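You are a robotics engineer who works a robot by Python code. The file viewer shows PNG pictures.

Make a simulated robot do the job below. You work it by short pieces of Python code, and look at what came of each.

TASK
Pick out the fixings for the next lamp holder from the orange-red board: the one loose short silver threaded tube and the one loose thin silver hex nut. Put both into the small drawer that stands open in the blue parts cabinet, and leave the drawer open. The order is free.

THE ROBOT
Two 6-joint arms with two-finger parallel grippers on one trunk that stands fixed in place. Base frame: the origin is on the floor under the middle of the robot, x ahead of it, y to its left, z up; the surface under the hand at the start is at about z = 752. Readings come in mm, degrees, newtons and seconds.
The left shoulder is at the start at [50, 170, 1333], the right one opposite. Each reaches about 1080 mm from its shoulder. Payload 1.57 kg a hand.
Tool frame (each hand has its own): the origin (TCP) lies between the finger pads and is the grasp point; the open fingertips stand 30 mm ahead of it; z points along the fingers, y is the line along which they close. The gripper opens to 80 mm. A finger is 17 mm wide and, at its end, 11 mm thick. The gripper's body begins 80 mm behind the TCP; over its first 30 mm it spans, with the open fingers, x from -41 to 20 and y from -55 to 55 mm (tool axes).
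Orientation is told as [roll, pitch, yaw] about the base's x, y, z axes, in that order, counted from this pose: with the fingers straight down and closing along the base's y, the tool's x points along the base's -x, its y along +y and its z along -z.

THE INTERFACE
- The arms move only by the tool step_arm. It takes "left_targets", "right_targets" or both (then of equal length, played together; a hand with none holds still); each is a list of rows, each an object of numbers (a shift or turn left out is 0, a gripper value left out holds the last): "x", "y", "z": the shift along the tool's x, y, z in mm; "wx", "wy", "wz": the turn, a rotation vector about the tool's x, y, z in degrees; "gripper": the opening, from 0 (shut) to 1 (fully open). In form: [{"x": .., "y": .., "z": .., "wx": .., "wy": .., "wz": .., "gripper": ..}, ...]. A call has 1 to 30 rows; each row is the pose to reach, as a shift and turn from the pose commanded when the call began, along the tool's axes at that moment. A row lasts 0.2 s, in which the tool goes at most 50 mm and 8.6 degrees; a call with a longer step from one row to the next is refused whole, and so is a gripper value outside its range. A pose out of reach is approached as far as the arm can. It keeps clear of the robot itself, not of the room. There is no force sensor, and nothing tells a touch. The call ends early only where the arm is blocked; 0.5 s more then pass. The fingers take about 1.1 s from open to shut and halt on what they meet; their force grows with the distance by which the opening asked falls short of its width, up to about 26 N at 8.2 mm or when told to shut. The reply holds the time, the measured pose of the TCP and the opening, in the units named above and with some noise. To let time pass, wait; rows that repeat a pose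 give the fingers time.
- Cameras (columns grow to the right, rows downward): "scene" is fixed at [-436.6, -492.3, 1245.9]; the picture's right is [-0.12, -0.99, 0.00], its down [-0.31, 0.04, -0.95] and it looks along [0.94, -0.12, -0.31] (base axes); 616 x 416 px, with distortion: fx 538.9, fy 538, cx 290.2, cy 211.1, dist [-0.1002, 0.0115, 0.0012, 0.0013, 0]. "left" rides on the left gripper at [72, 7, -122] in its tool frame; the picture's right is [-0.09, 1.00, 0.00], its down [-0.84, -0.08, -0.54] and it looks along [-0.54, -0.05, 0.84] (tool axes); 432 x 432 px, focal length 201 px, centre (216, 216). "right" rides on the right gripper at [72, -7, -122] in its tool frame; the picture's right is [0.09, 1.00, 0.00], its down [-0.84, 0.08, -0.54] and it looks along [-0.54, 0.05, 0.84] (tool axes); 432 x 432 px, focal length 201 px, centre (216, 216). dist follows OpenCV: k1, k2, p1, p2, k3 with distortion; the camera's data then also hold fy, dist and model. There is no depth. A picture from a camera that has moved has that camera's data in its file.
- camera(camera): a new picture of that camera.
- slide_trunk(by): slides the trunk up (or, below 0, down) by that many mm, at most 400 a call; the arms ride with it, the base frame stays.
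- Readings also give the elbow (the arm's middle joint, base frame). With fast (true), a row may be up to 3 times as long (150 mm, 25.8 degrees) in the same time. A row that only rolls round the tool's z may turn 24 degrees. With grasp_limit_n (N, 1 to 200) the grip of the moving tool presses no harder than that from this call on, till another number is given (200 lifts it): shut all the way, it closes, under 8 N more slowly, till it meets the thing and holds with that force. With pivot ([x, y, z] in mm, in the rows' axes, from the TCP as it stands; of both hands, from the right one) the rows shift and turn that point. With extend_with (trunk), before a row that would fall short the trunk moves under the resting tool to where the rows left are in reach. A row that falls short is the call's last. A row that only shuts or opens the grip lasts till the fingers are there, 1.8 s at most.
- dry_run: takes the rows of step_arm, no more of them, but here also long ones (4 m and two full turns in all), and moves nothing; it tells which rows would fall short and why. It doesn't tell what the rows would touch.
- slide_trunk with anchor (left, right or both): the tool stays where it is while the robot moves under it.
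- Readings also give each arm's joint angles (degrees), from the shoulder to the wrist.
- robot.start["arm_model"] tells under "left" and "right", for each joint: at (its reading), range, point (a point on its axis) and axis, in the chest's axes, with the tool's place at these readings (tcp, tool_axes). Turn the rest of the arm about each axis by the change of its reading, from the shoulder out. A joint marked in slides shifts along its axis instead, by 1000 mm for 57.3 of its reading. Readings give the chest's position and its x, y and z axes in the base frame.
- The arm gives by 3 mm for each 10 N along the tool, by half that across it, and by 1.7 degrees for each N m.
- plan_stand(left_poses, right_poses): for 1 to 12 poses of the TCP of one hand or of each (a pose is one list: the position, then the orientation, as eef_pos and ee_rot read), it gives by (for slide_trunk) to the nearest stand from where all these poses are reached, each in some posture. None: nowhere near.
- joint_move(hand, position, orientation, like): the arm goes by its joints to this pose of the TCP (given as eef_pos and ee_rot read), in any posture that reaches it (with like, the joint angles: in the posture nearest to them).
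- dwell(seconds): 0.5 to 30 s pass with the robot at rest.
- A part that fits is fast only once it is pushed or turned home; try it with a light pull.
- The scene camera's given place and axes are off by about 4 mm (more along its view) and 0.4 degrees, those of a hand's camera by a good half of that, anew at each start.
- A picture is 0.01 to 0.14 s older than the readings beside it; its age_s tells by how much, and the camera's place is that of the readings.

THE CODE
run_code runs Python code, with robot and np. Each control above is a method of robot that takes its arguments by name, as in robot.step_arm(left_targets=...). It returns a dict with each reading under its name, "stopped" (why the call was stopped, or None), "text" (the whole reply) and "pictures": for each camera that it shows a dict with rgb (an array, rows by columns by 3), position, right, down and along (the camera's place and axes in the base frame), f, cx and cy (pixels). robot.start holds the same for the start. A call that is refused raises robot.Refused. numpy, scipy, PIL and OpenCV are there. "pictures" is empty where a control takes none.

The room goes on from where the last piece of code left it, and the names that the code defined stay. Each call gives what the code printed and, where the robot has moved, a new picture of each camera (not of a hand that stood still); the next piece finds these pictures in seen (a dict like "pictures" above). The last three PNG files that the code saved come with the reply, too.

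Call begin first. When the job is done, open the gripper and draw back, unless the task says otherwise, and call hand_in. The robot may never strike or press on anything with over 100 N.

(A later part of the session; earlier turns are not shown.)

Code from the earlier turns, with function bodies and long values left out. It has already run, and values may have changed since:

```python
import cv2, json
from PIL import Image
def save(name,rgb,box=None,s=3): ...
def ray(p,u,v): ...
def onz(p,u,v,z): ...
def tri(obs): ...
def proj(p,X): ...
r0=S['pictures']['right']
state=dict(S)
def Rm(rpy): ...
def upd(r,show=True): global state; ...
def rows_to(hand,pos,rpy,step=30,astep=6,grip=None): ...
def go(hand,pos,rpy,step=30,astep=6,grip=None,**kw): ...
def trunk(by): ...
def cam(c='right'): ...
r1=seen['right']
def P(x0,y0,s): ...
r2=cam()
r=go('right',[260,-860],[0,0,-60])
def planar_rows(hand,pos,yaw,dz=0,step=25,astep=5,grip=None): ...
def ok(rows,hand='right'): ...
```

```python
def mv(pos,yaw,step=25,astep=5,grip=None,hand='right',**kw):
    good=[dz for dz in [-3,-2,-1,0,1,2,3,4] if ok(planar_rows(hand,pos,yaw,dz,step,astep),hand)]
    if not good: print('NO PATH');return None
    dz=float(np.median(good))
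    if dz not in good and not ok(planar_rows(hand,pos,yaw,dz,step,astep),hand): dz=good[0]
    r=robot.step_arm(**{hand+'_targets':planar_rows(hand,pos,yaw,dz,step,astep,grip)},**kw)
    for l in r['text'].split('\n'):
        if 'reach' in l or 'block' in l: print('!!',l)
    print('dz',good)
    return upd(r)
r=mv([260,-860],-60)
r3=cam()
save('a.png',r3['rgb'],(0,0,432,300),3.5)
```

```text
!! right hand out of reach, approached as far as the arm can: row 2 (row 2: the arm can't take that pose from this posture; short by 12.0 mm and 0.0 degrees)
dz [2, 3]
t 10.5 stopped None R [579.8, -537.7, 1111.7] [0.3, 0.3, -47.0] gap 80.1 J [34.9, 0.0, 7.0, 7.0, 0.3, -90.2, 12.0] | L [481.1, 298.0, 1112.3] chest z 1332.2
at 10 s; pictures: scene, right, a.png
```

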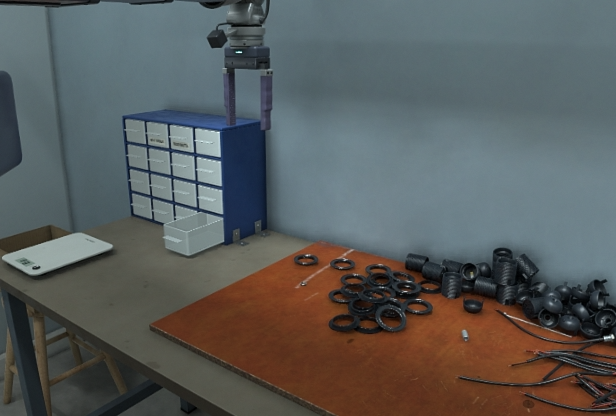

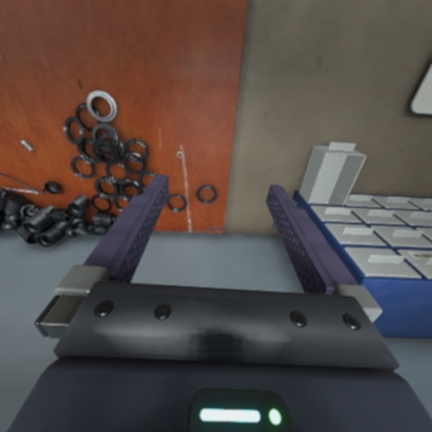

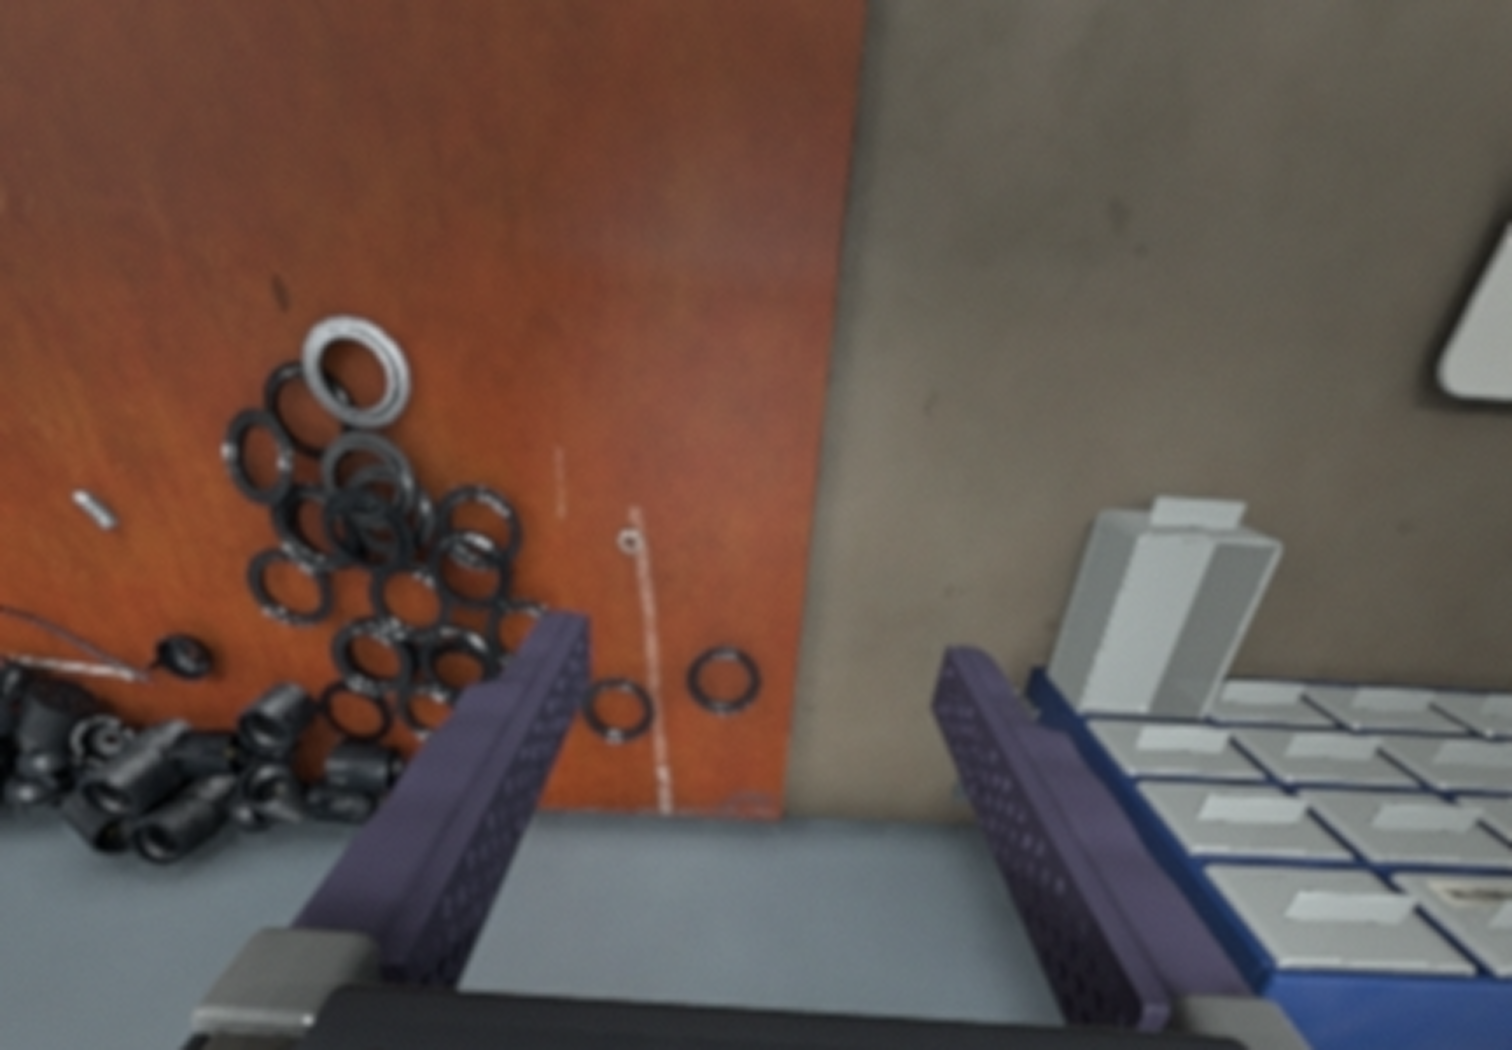

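```python
def jm(pos,yaw,hand='right',rp=(0,0)):
    if len(pos)==2: pos=[pos[0],pos[1],state['chest position'][2]-220]
    r=robot.joint_move(hand=hand,position=[float(v) for v in pos],orientation=[float(rp[0]),float(rp[1]),float(yaw)],like=state[hand+'_joint angles'])
    return upd(r)
r=jm([260,-860],-60)
print(r['text'])
r3=cam()
save('a.png',r3['rgb'],(0,0,432,300),3.5)
```

```text
t 12.8 stopped None R [260.5, -859.8, 1111.6] [0.1, 0.1, -60.1] gap 80.1 J [73.1, 0.0, 9.2, 9.2, 0.0, -90.2, -13.0] | L [479.8, 298.2, 1111.7] chest z 1332.8
t: 12.8
left_eef_pos: [479.8, 298.2, 1111.7]
left_ee_rot: [0.1, 0.0, 0.0]
left_finger_gap: 79.8
left_joint angles: [16.6, 0.0, 0.6, 2.3, 0.0, -90.0, -16.6]
left_elbow: [384.5, 270.6, 1333.9]
right_eef_pos: [260.5, -859.8, 1111.6]
right_ee_rot: [0.1, 0.1, -60.1]
right_finger_gap: 80.1
right_joint angles: [73.1, 0.0, 9.2, 9.2, 0.0, -90.2, -13.0]
right_elbow: [230.6, -763.8, 1333.8]
trunk travel left (down, up): [-838.0, 132.0]
chest position: [0.1, -0.9, 1332.8]
chest axes: [[1.0, 0.0, 0.0001], [0.0, 1.0, 0.0008], [-0.0001, -0.0008, 1.0]]
at 13 s; pictures: scene, right, a.png
```

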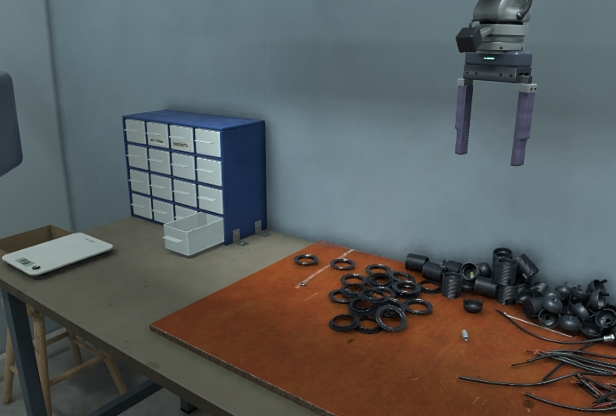

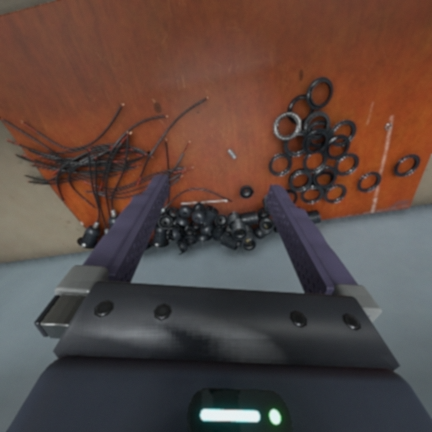

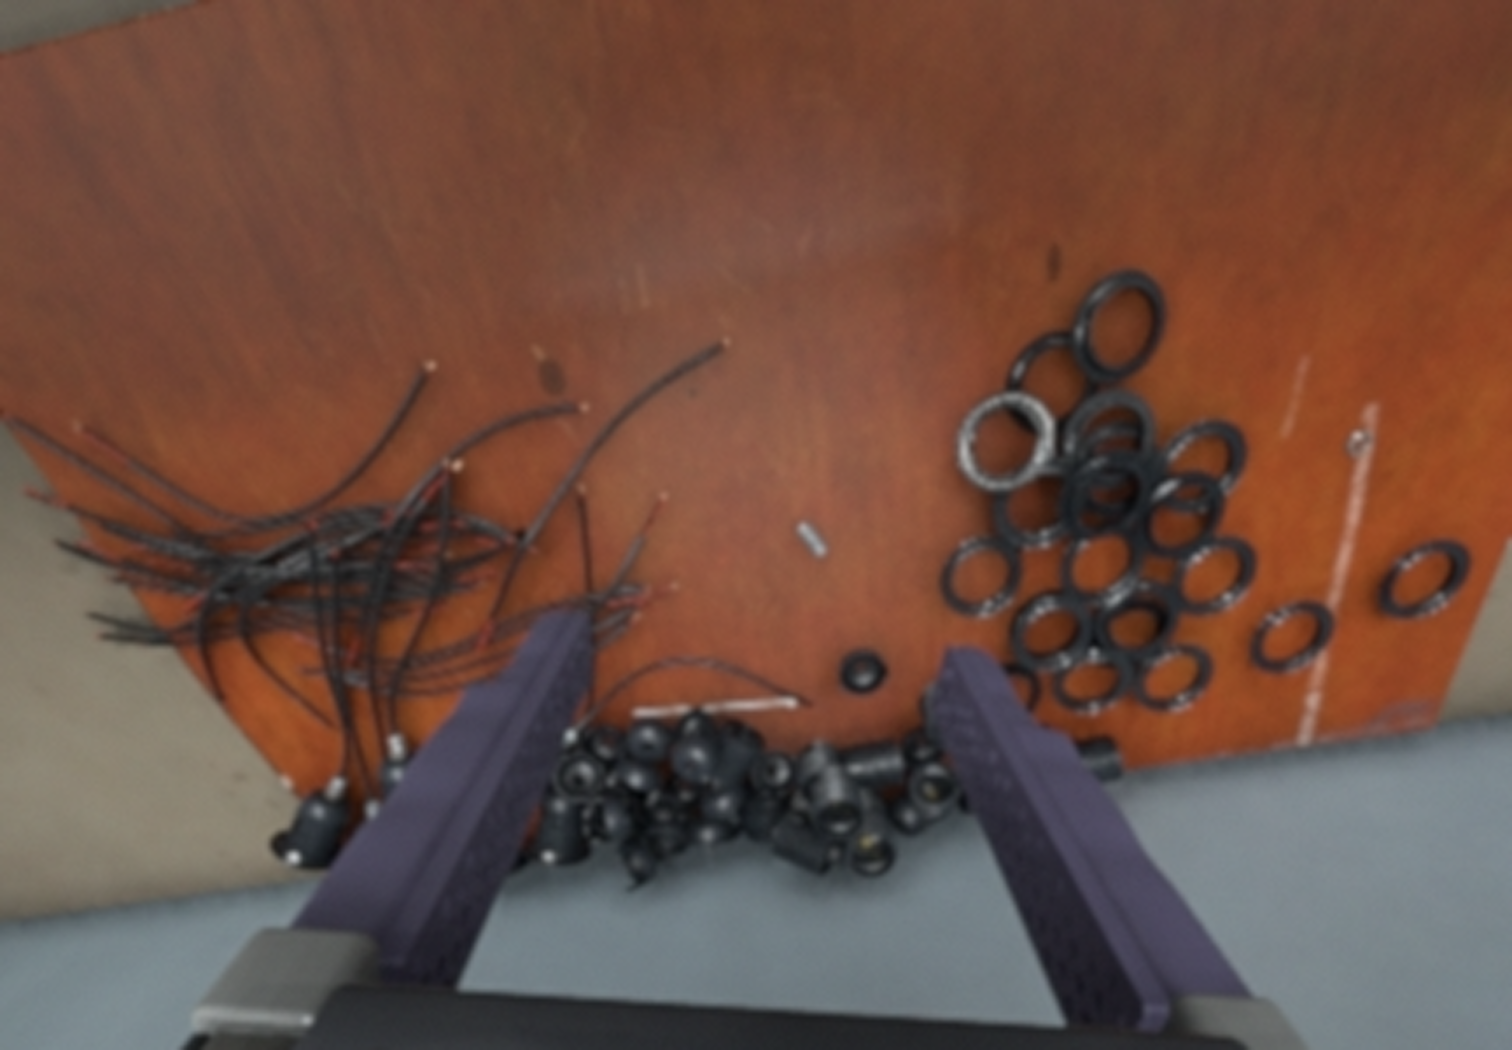

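```python
print('tube',tri([(r0,14.8,42),(r1,25.5,117),(r3,812/3.5,539/3.5)]))
e1=onz(r3,802/3.5,525/3.5,757);e2=onz(r3,822/3.5,553/3.5,757);print(e1,e2,np.degrees(np.arctan2(*(e2-e1)[1::-1])))
r=jm([321,-888],-13)
r=trunk(-230)
r4=cam()
save('a.png',r4['rgb'],(116,60,316,260),5)
```

```text
tube (array([ 323.9, -887. ,  757.4]), [2.51, 1.86, 1.05])
[ 313.6 -882.8  757. ] [ 336.  -889.9  757. ] -17.519440648881872
t 14.4 stopped None R [320.7, -888.0, 1112.0] [0.1, -0.2, -13.0] gap 80.1 J [69.3, 0.0, 10.5, 10.5, 0.1, -90.0, -56.3] | L [479.8, 298.3, 1111.6] chest z 1332.8
t 17.5 stopped None R [321.2, -887.5, 880.7] [0.1, -0.2, -13.1] gap 80.1 J [69.3, 0.0, 10.5, 10.5, 0.1, -90.0, -56.2] | L [479.4, 298.1, 882.2] chest z 1102.6
at 18 s; pictures: scene, right, left, a.png
```

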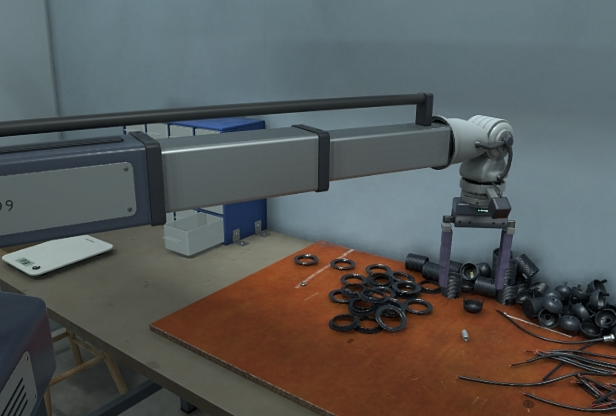

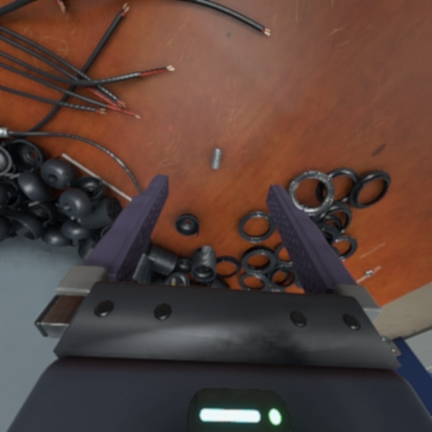

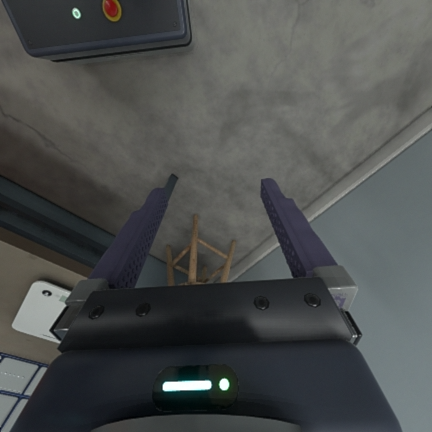

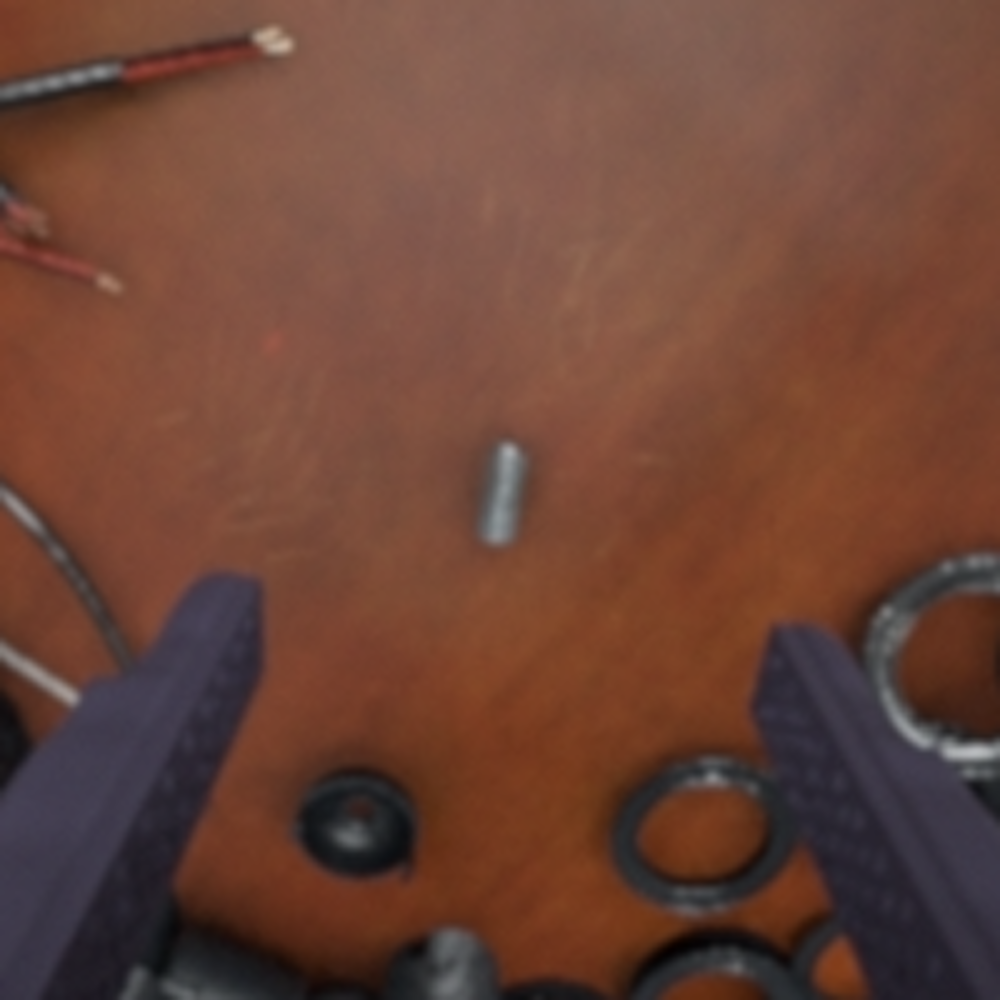

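```python
a=P(116,60,5)
print(tri([(r0,14.8,42),(r1,25.5,117),(r3,812/3.5,539/3.5),(r4,*a(503,494))]))
e1=onz(r4,*a(510,442),757);e2=onz(r4,*a(496,546),757);print(e1,e2,(e1+e2)/2,np.degrees(np.arctan2(*(e2-e1)[1::-1])))
def grip(g,hand='right',**kw): return upd(robot.step_arm(**{hand+'_targets':[dict(gripper=g)]},**kw))
r=grip(0.4)
r=trunk(-70)
def tool2base(v): return np.array(state['right_eef_pos'])+Rm(state['right_ee_rot'])@np.array(v,float)
def shot(name,box=(156,130,286,260),s=8,pts=()):
    rr=robot.camera(camera='right');p=rr['pictures']['right']
    if 'right_eef_pos' in rr: upd(rr,False)
    rgb=p['rgb'][box[1]:box[3],box[0]:box[2]]
    im=cv2.resize(np.ascontiguousarray(rgb),None,fx=s,fy=s,interpolation=cv2.INTER_CUBIC)
    g=state['right_finger_gap']/2
    for X in [tool2base([x,y,30]) for x in(-8.5,8.5) for y in (-g,g)]:
        u,v=proj(p,X);cv2.circle(im,(int((u-box[0])*s),int((v-box[1])*s)),3,(0,255,0),-1)
    for X in pts:
        u,v=proj(p,X);cv2.circle(im,(int((u-box[0])*s),int((v-box[1])*s)),3,(0,255,255),-1)
    Image.fromarray(im).save(name);return p
r5=shot('a.png',pts=[[*state['right_eef_pos'][:2],757]])
```

```text
(array([ 323.8, -887.4,  756.9]), [2.46, 1.75, 1.37, 0.3])
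[ 311.5 -884.3  757. ] [ 336.6 -891.2  757. ] [ 324.  -887.7  757. ] -15.43608905135399
t 18.7 stopped None R [320.6, -888.7, 880.8] [0.2, -0.2, -13.1] gap 32.2 J [69.4, 0.0, 10.5, 10.5, 0.2, -90.1, -56.2] | L [479.4, 298.0, 882.2] chest z 1102.6
t 20.1 stopped None R [321.6, -888.6, 811.8] [0.2, -0.2, -13.1] gap 32.2 J [69.4, 0.0, 10.5, 10.5, 0.2, -90.1, -56.3] | L [480.2, 297.7, 812.2] chest z 1031.2
at 20 s; pictures: scene, right, left, a.png
```

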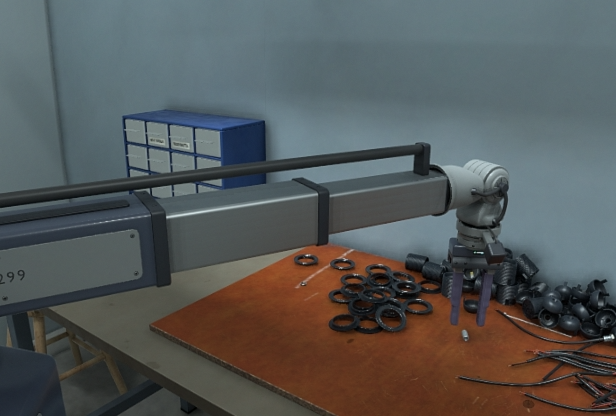

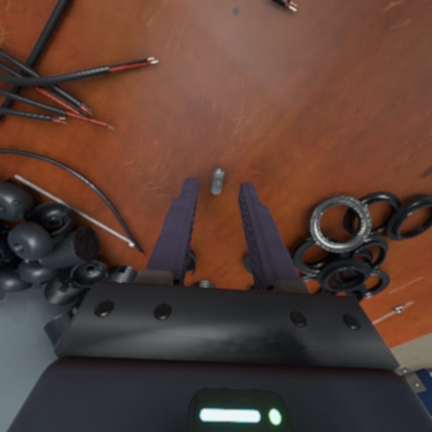

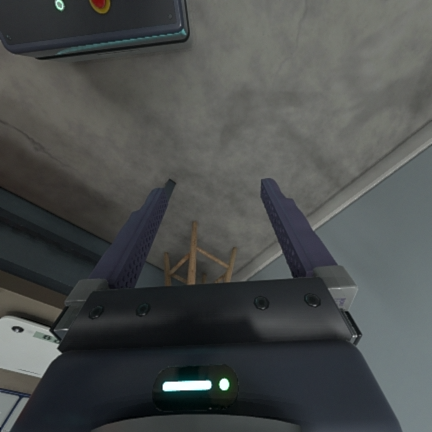

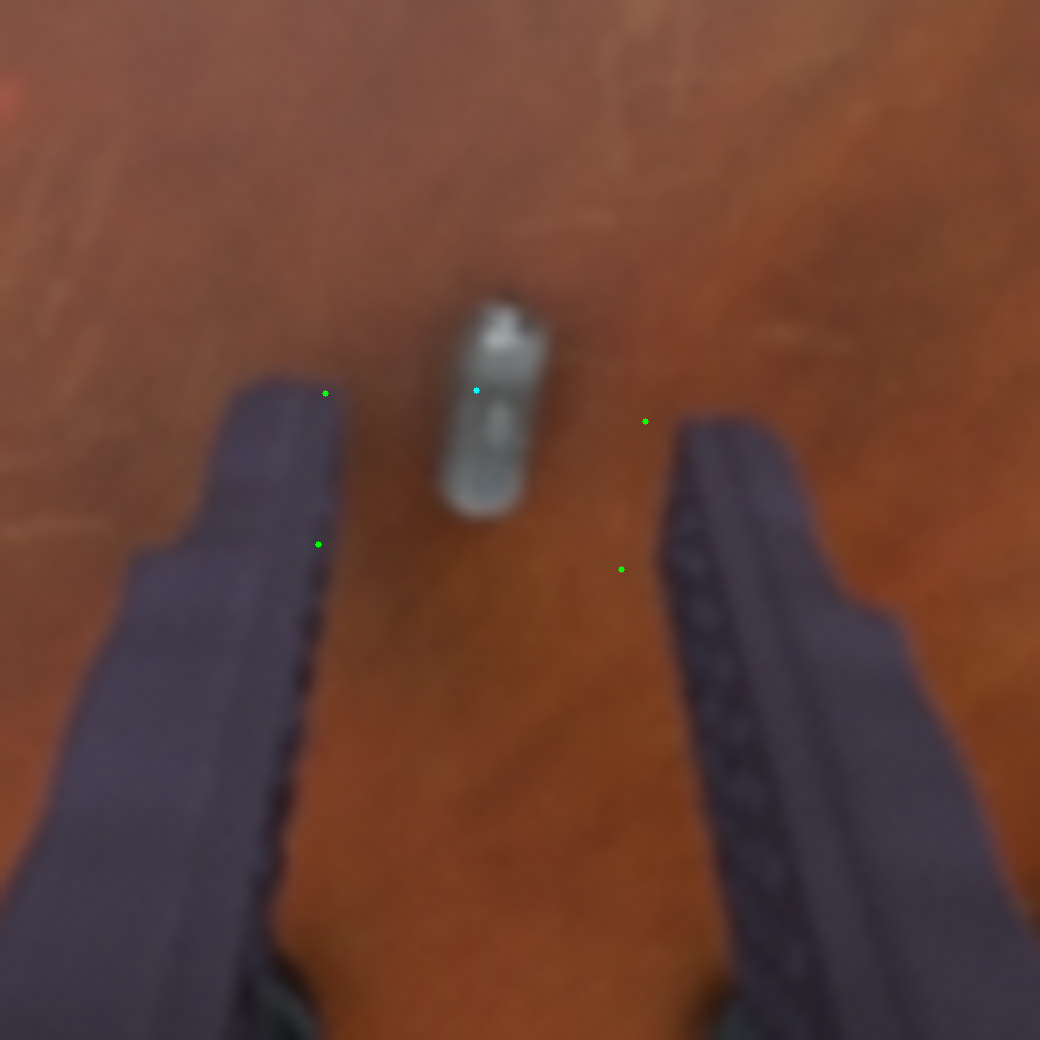

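```python
def st(rows,**kw):
    r=robot.step_arm(right_targets=rows,**kw)
    for l in r['text'].split('\n'):
        if 'reach' in l or 'block' in l: print('!!',l)
    return upd(r)
r=st([dict(x=-2.5,y=-1,wz=2)])
r=trunk(-20)
r6=shot('a.png',pts=[[*state['right_eef_pos'][:2],757]])
print(state['right_eef_pos'])
r=trunk(-7)
r7=shot('b.png',pts=[[*state['right_eef_pos'][:2],757]])
print(state['right_eef_pos'])
save('c.png',cam('scene')['rgb'],(430,300,500,360),12)
```

```text
t 20.7 stopped None R [322.7, -890.0, 811.2] [0.3, 0.0, -14.9] gap 32.2 J [69.3, 0.0, 10.6, 10.6, 0.2, -90.2, -54.4] | L [480.2, 297.7, 812.2] chest z 1031.2
t 21.5 stopped None R [322.8, -890.0, 789.7] [0.3, 0.0, -14.9] gap 32.2 J [69.3, 0.0, 10.6, 10.6, 0.2, -90.2, -54.4] | L [479.2, 299.4, 792.2] chest z 1011.4
[322.8, -890.0, 789.7]
t 22.3 stopped None R [322.5, -890.1, 784.5] [0.3, 0.0, -14.9] gap 32.2 J [69.3, 0.0, 10.6, 10.6, 0.2, -90.2, -54.4] | L [481.6, 298.5, 784.2] chest z 1004.7
[322.5, -890.1, 784.5]
at 22 s; pictures: scene, right, left, a.png, b.png, c.png
```

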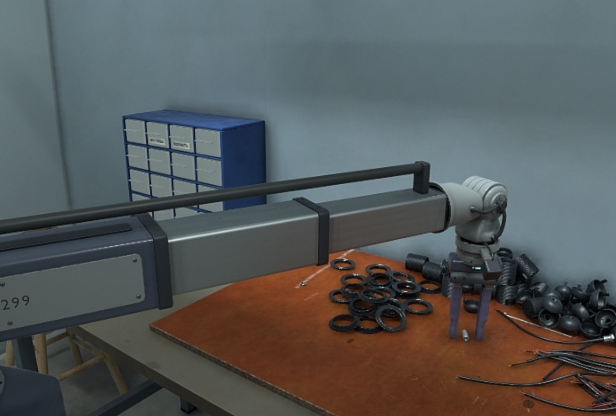

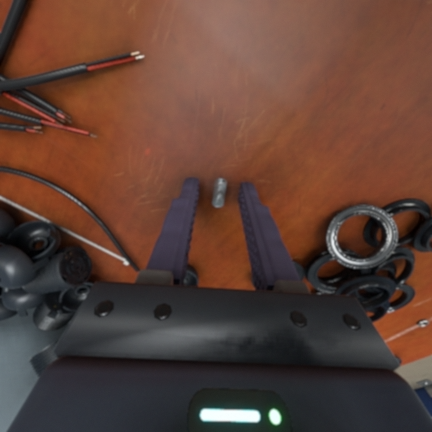

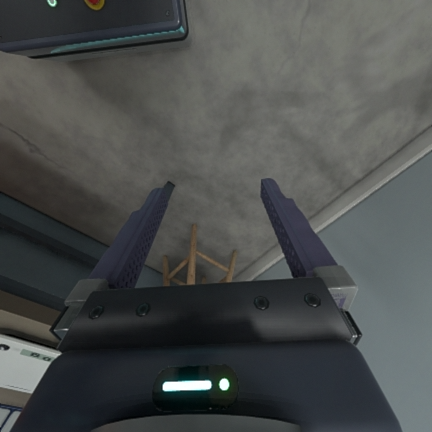

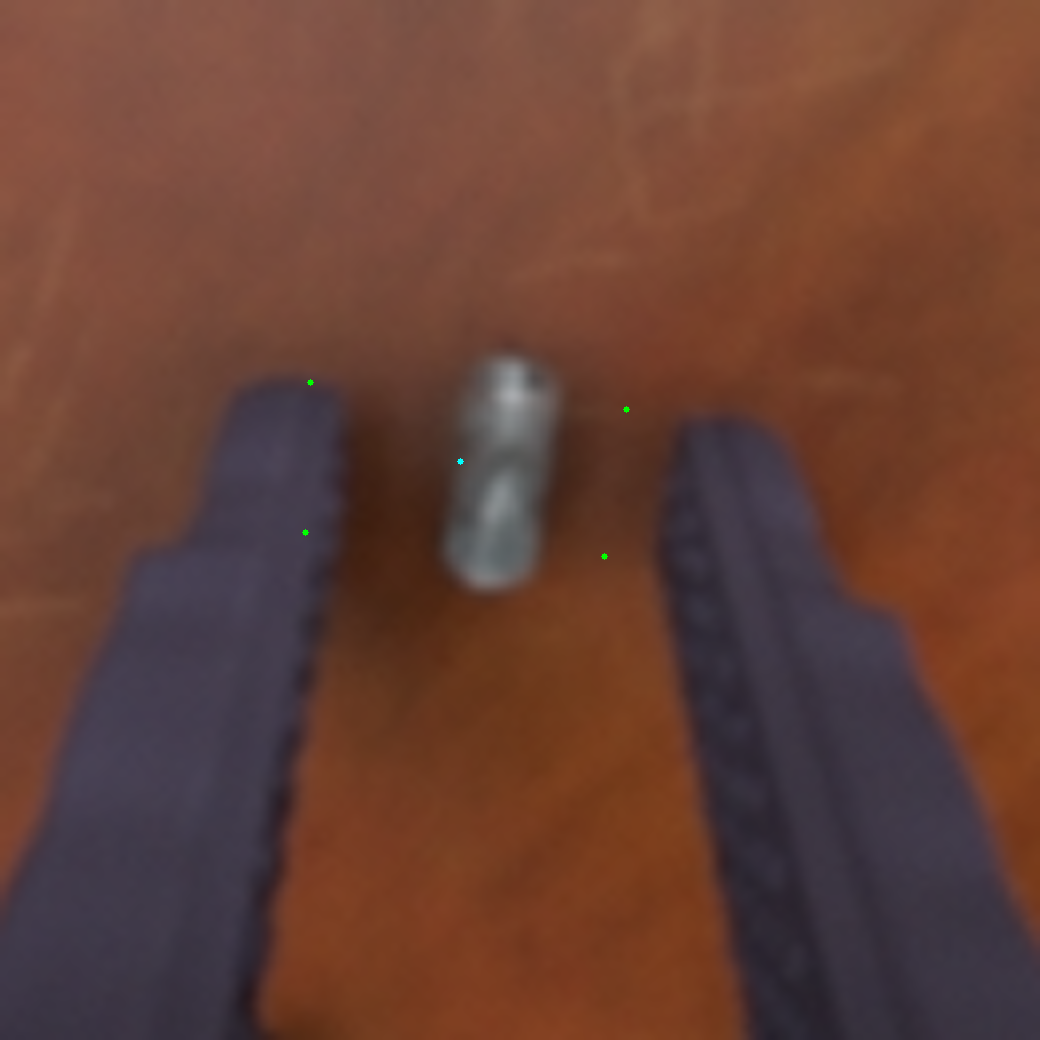

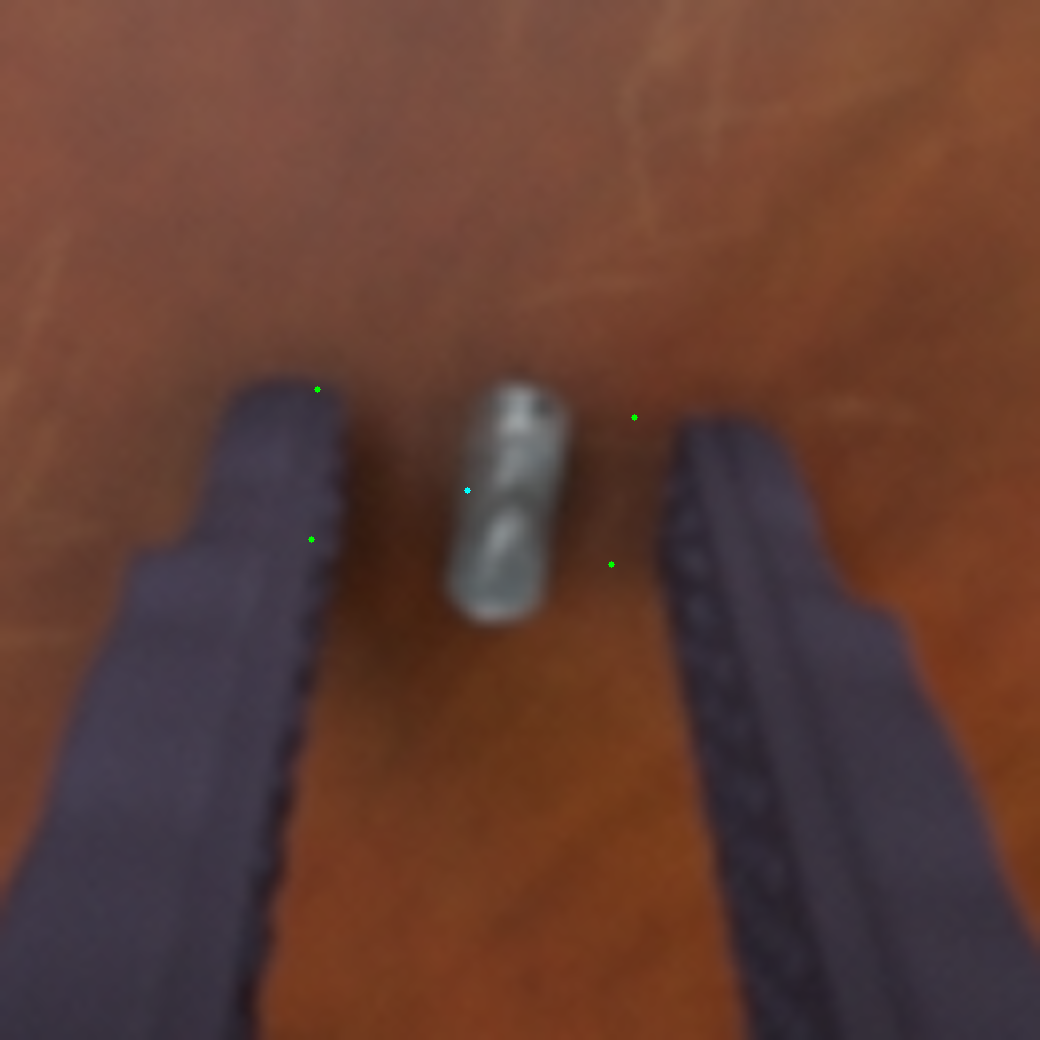

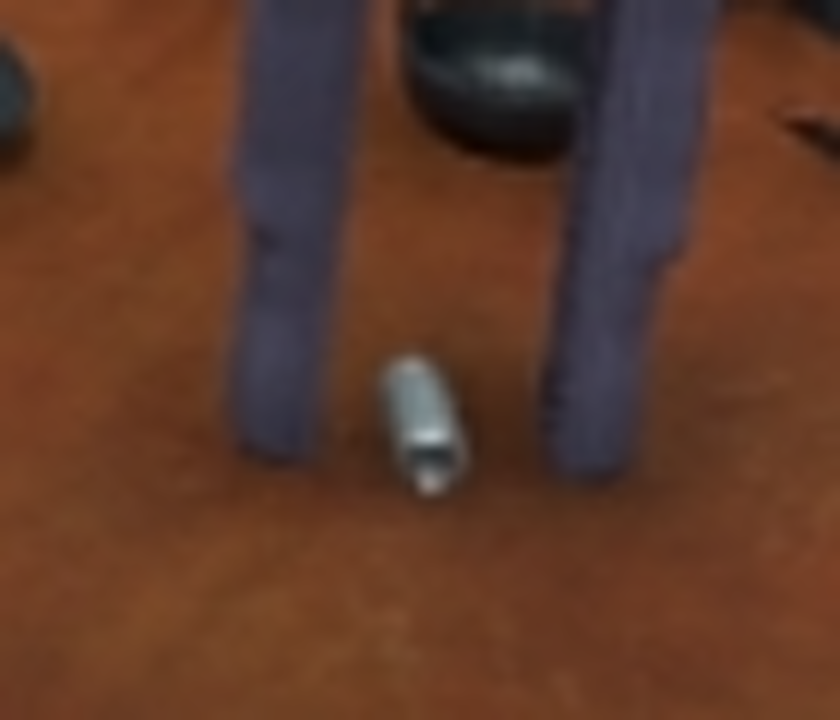

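```python
r=trunk(-1.2)
r=grip(0.0,grasp_limit_n=12)
r8=shot('a.png')
r=trunk(30)
r9=shot('b.png')
save('c.png',cam('scene')['rgb'],(430,290,500,350),12)
```

```text
t 22.9 stopped None R [322.7, -889.6, 784.5] [0.3, 0.0, -14.9] gap 32.2 J [69.3, 0.0, 10.6, 10.6, 0.2, -90.2, -54.4] | L [481.5, 298.0, 784.2] chest z 1004.7
t 24.8 stopped None R [322.9, -890.0, 784.5] [0.1, -0.1, -14.8] gap 8.6 J [69.3, 0.0, 10.6, 10.6, 0.1, -90.0, -54.3] | L [479.0, 296.9, 785.4] chest z 1004.7
t 25.9 stopped None R [323.1, -888.5, 812.6] [0.1, -0.1, -14.8] gap 8.6 J [69.2, 0.0, 10.6, 10.6, 0.1, -90.0, -54.3] | L [480.6, 297.6, 814.4] chest z 1034.8
at 26 s; pictures: scene, right, left, a.png, b.png, c.png
```

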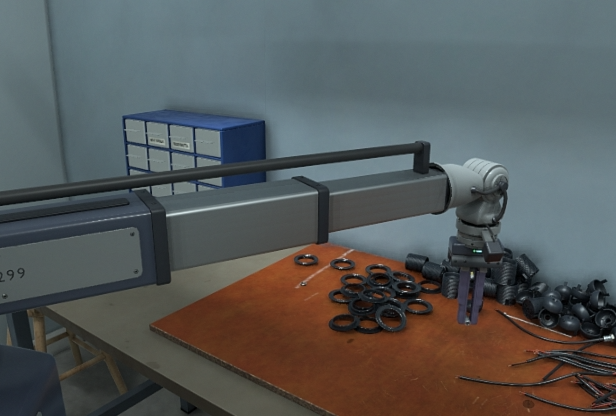

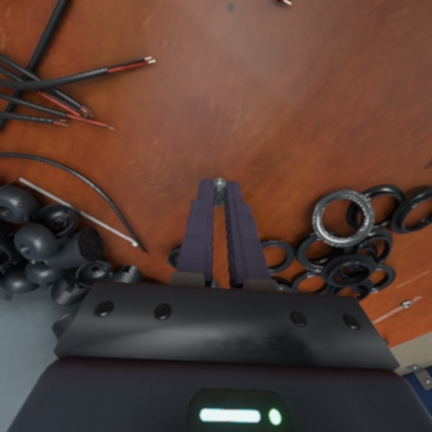

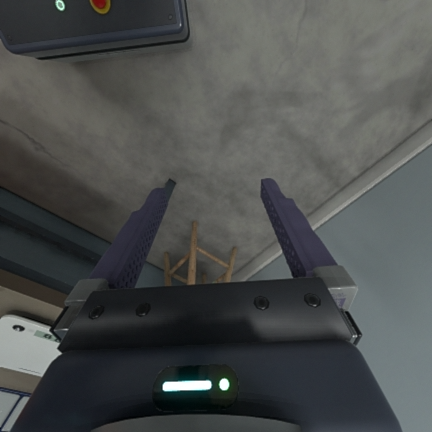

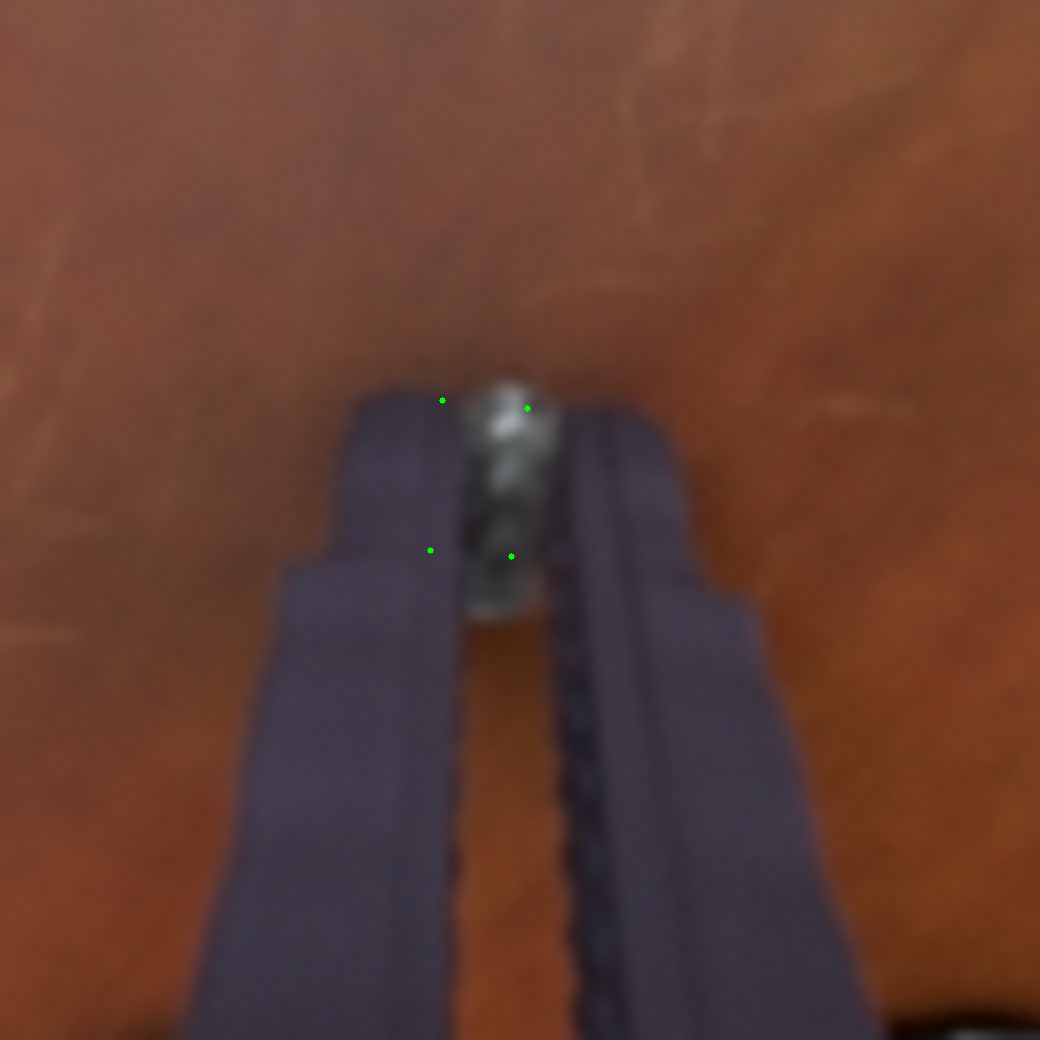

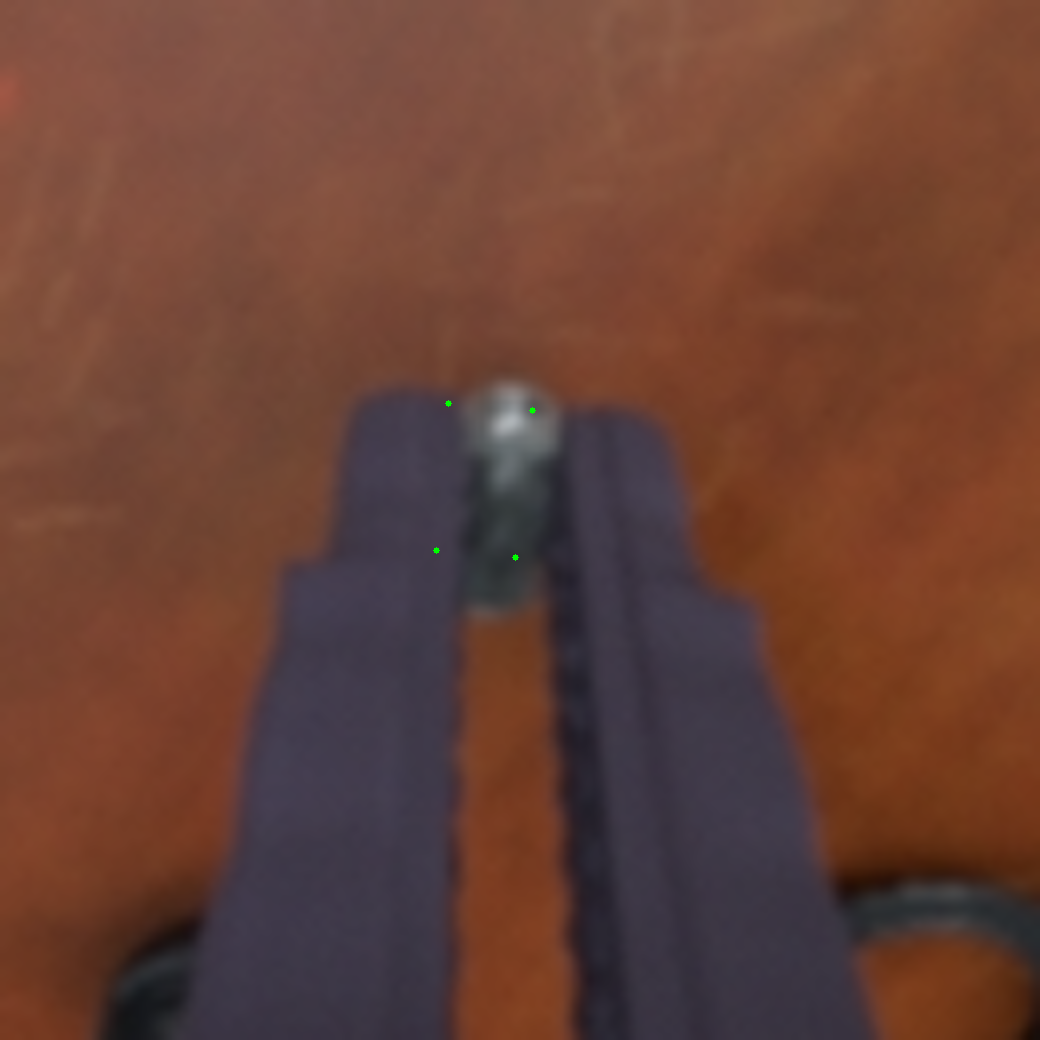

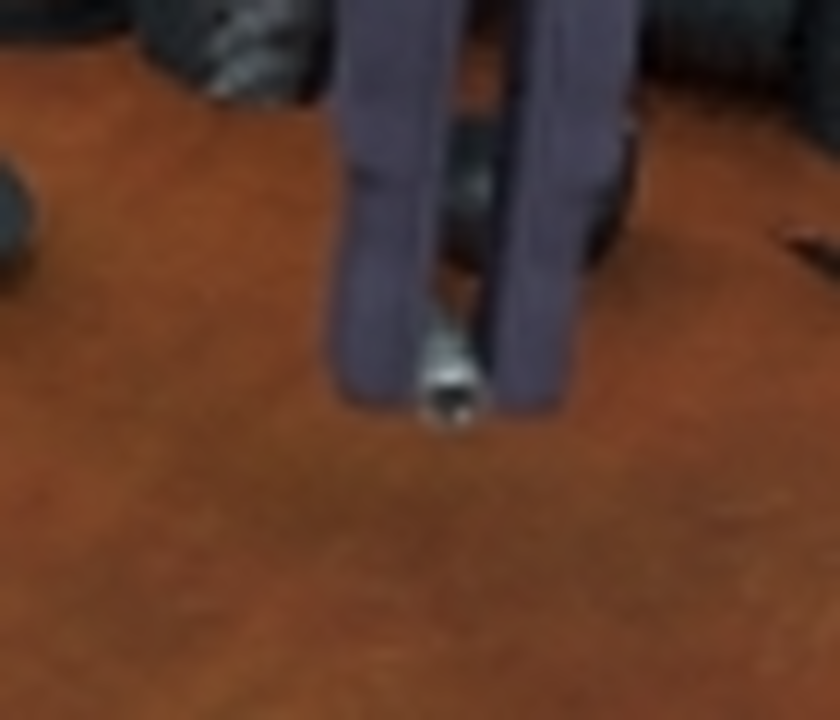

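```python
r=trunk(120)
r=jm([560,-620],-45)
r=jm([785,-350],-45)
rd1=shot('a.png',box=(116,80,316,290),s=5)
```

```text
t 27.8 stopped None R [322.2, -888.7, 932.8] [0.1, -0.1, -14.8] gap 8.6 J [69.2, 0.0, 10.6, 10.6, 0.1, -90.0, -54.3] | L [479.8, 297.2, 932.9] chest z 1153.7
t 29.8 stopped None R [559.5, -619.7, 932.1] [0.2, 0.0, -45.1] gap 8.5 J [41.4, 0.0, 8.0, 8.0, 0.2, -90.0, 3.7] | L [480.0, 297.6, 933.0] chest z 1153.9
t 32.2 stopped None R [785.1, -349.9, 933.9] [0.2, 0.2, -45.0] gap 8.5 J [13.9, 0.0, 10.2, 10.2, 0.2, -89.9, 31.1] | L [480.1, 297.5, 933.7] chest z 1153.6
at 32 s; pictures: scene, right, left, a.png
```

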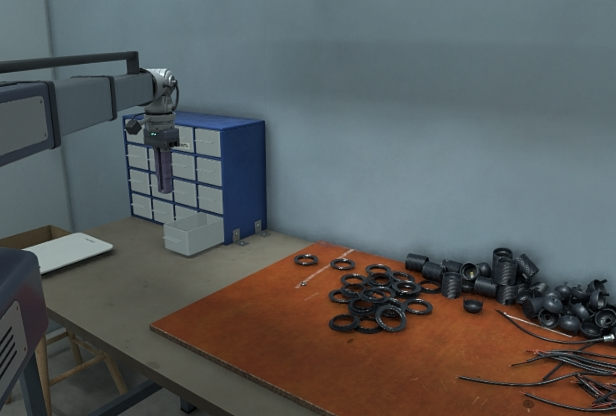

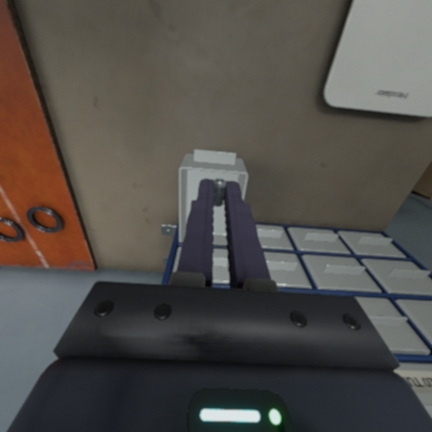

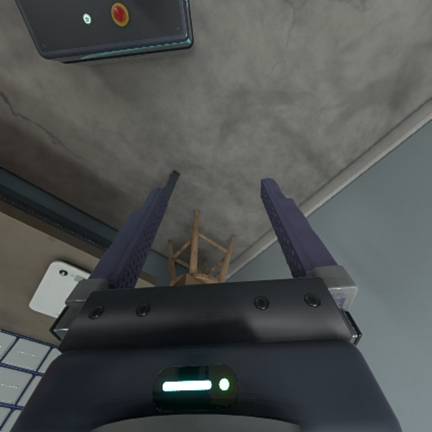

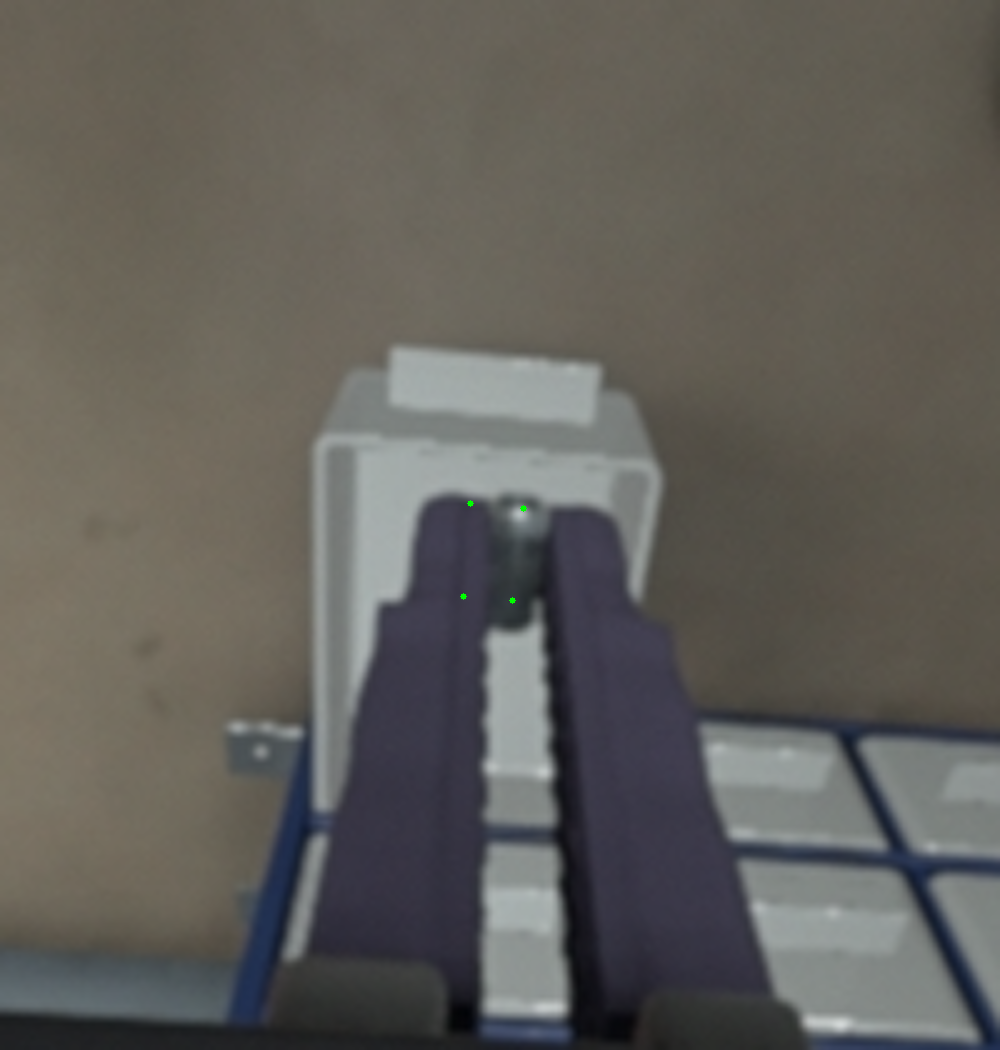

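```python
c=P(116,80,5);b=P(290,100,7);d=P(0,0,3)
FR=tri([(rd1,*c(315,433)),(r1,*b(385,228)),(r2,*d(712,459))]);print('FR',FR)
FL=tri([(rd1,*c(662,463)),(r1,*b(665,268)),(r2,*d(835,474))]);print('FL',FL)
BR=tri([(rd1,*c(311,815)),(r1,*b(213,622)),(r2,*d(693,612))]);print('BR',BR)
print('FRb',tri([(rd1,*c(350,368)),(r1,*b(275,205)),(r2,*d(703,442))]))
print('handle',tri([(rd1,*c(391,346)),(r1,*b(408,165)),(r2,*d(735,432))]),tri([(rd1,*c(602,364)),(r1,*b(591,186)),(r2,*d(811,439))]))
print('cabtop',tri([(r1,*b(680,1118)),(r2,*d(697,840))]))
print('top handle',tri([(r1,*b(725,963)),(r2,*d(748,771))]))
print('bracket screw',tri([(rd1,*c(261,750)),(r1,*b(20,617)),(r2,*d(647,602))]))
save('b.png',seen['scene']['rgb'],(100,50,280,270),5)
```

```text
FR (array([ 763.2, -390.4,  813.8]), [1.69, 0.81, 2.43])
FL (array([ 828.1, -330. ,  807.9]), [0.68, 0.9, 1.35])
BR (array([ 849. , -476.7,  814.3]), [2.03, 1.28, 2.5])
FRb (array([ 766.2, -392.7,  749.6]), [1.73, 2.13, 3.05])
handle (array([ 764.9, -368.8,  785.6]), [0.58, 0.96, 1.28]) (array([ 804.5, -329.2,  785.3]), [0.77, 1.4, 1.51])
cabtop (array([ 838.6, -483.2, 1040.7]), [0.15, 0.15])
top handle (array([ 848.6, -454.4, 1006.2]), [0.56, 0.56])
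bracket screw (array([ 850.6, -523.1,  741.1]), [0.86, 1.72, 2.56])
at 32 s; pictures: b.png
```

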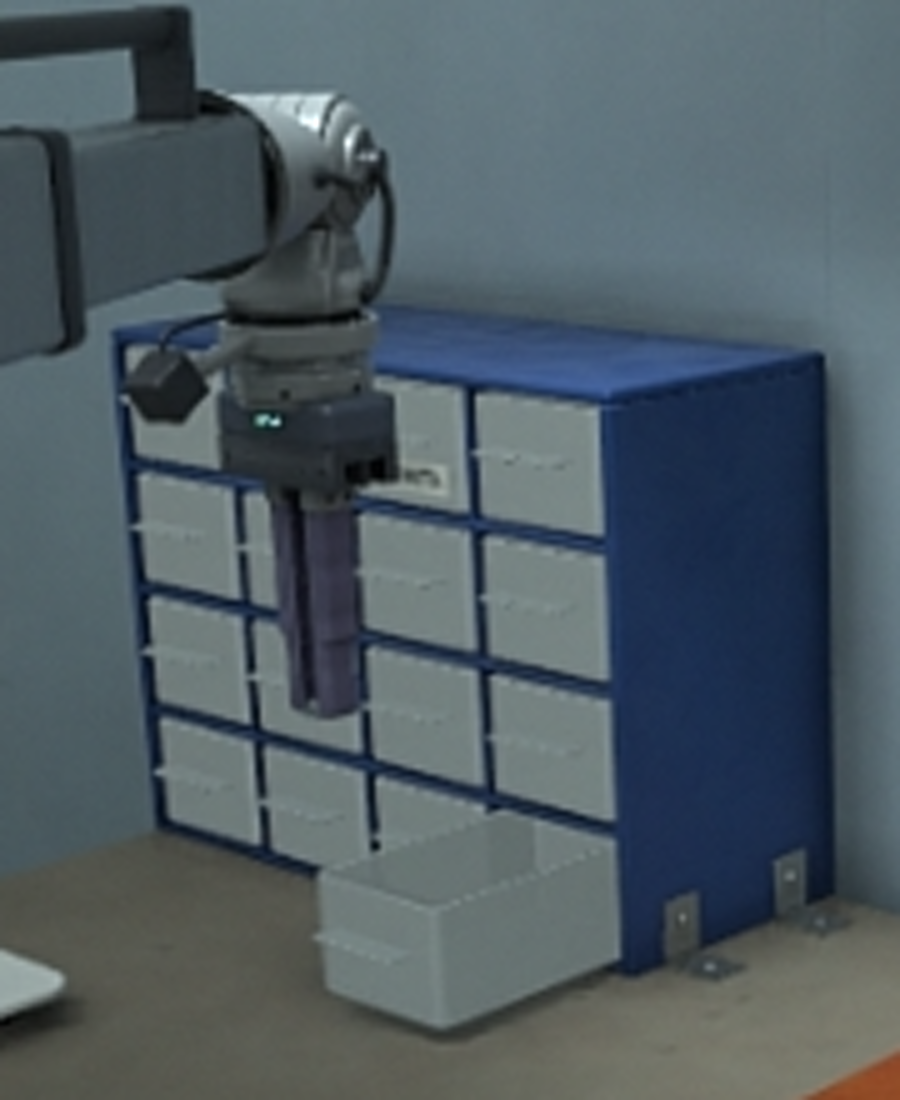

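```python
DROP=[819.5,-383.0]
r=jm(DROP,-45)
r=trunk(-85)
rd2=shot('a.png',box=(116,80,316,290),s=5)
save('b.png',cam('scene')['rgb'],(100,70,280,270),5)
```

```text
t 33.9 stopped None R [818.9, -383.2, 934.3] [0.2, 0.2, -45.0] gap 8.5 J [15.5, 0.0, 11.4, 11.4, 0.2, -89.9, 29.5] | L [480.1, 297.5, 934.2] chest z 1154.1
t 35.5 stopped None R [819.3, -382.0, 848.7] [0.2, 0.2, -45.0] gap 8.5 J [15.5, 0.0, 11.4, 11.4, 0.2, -89.9, 29.5] | L [480.2, 297.4, 849.8] chest z 1070.1
at 36 s; pictures: scene, right, left, a.png, b.png
```

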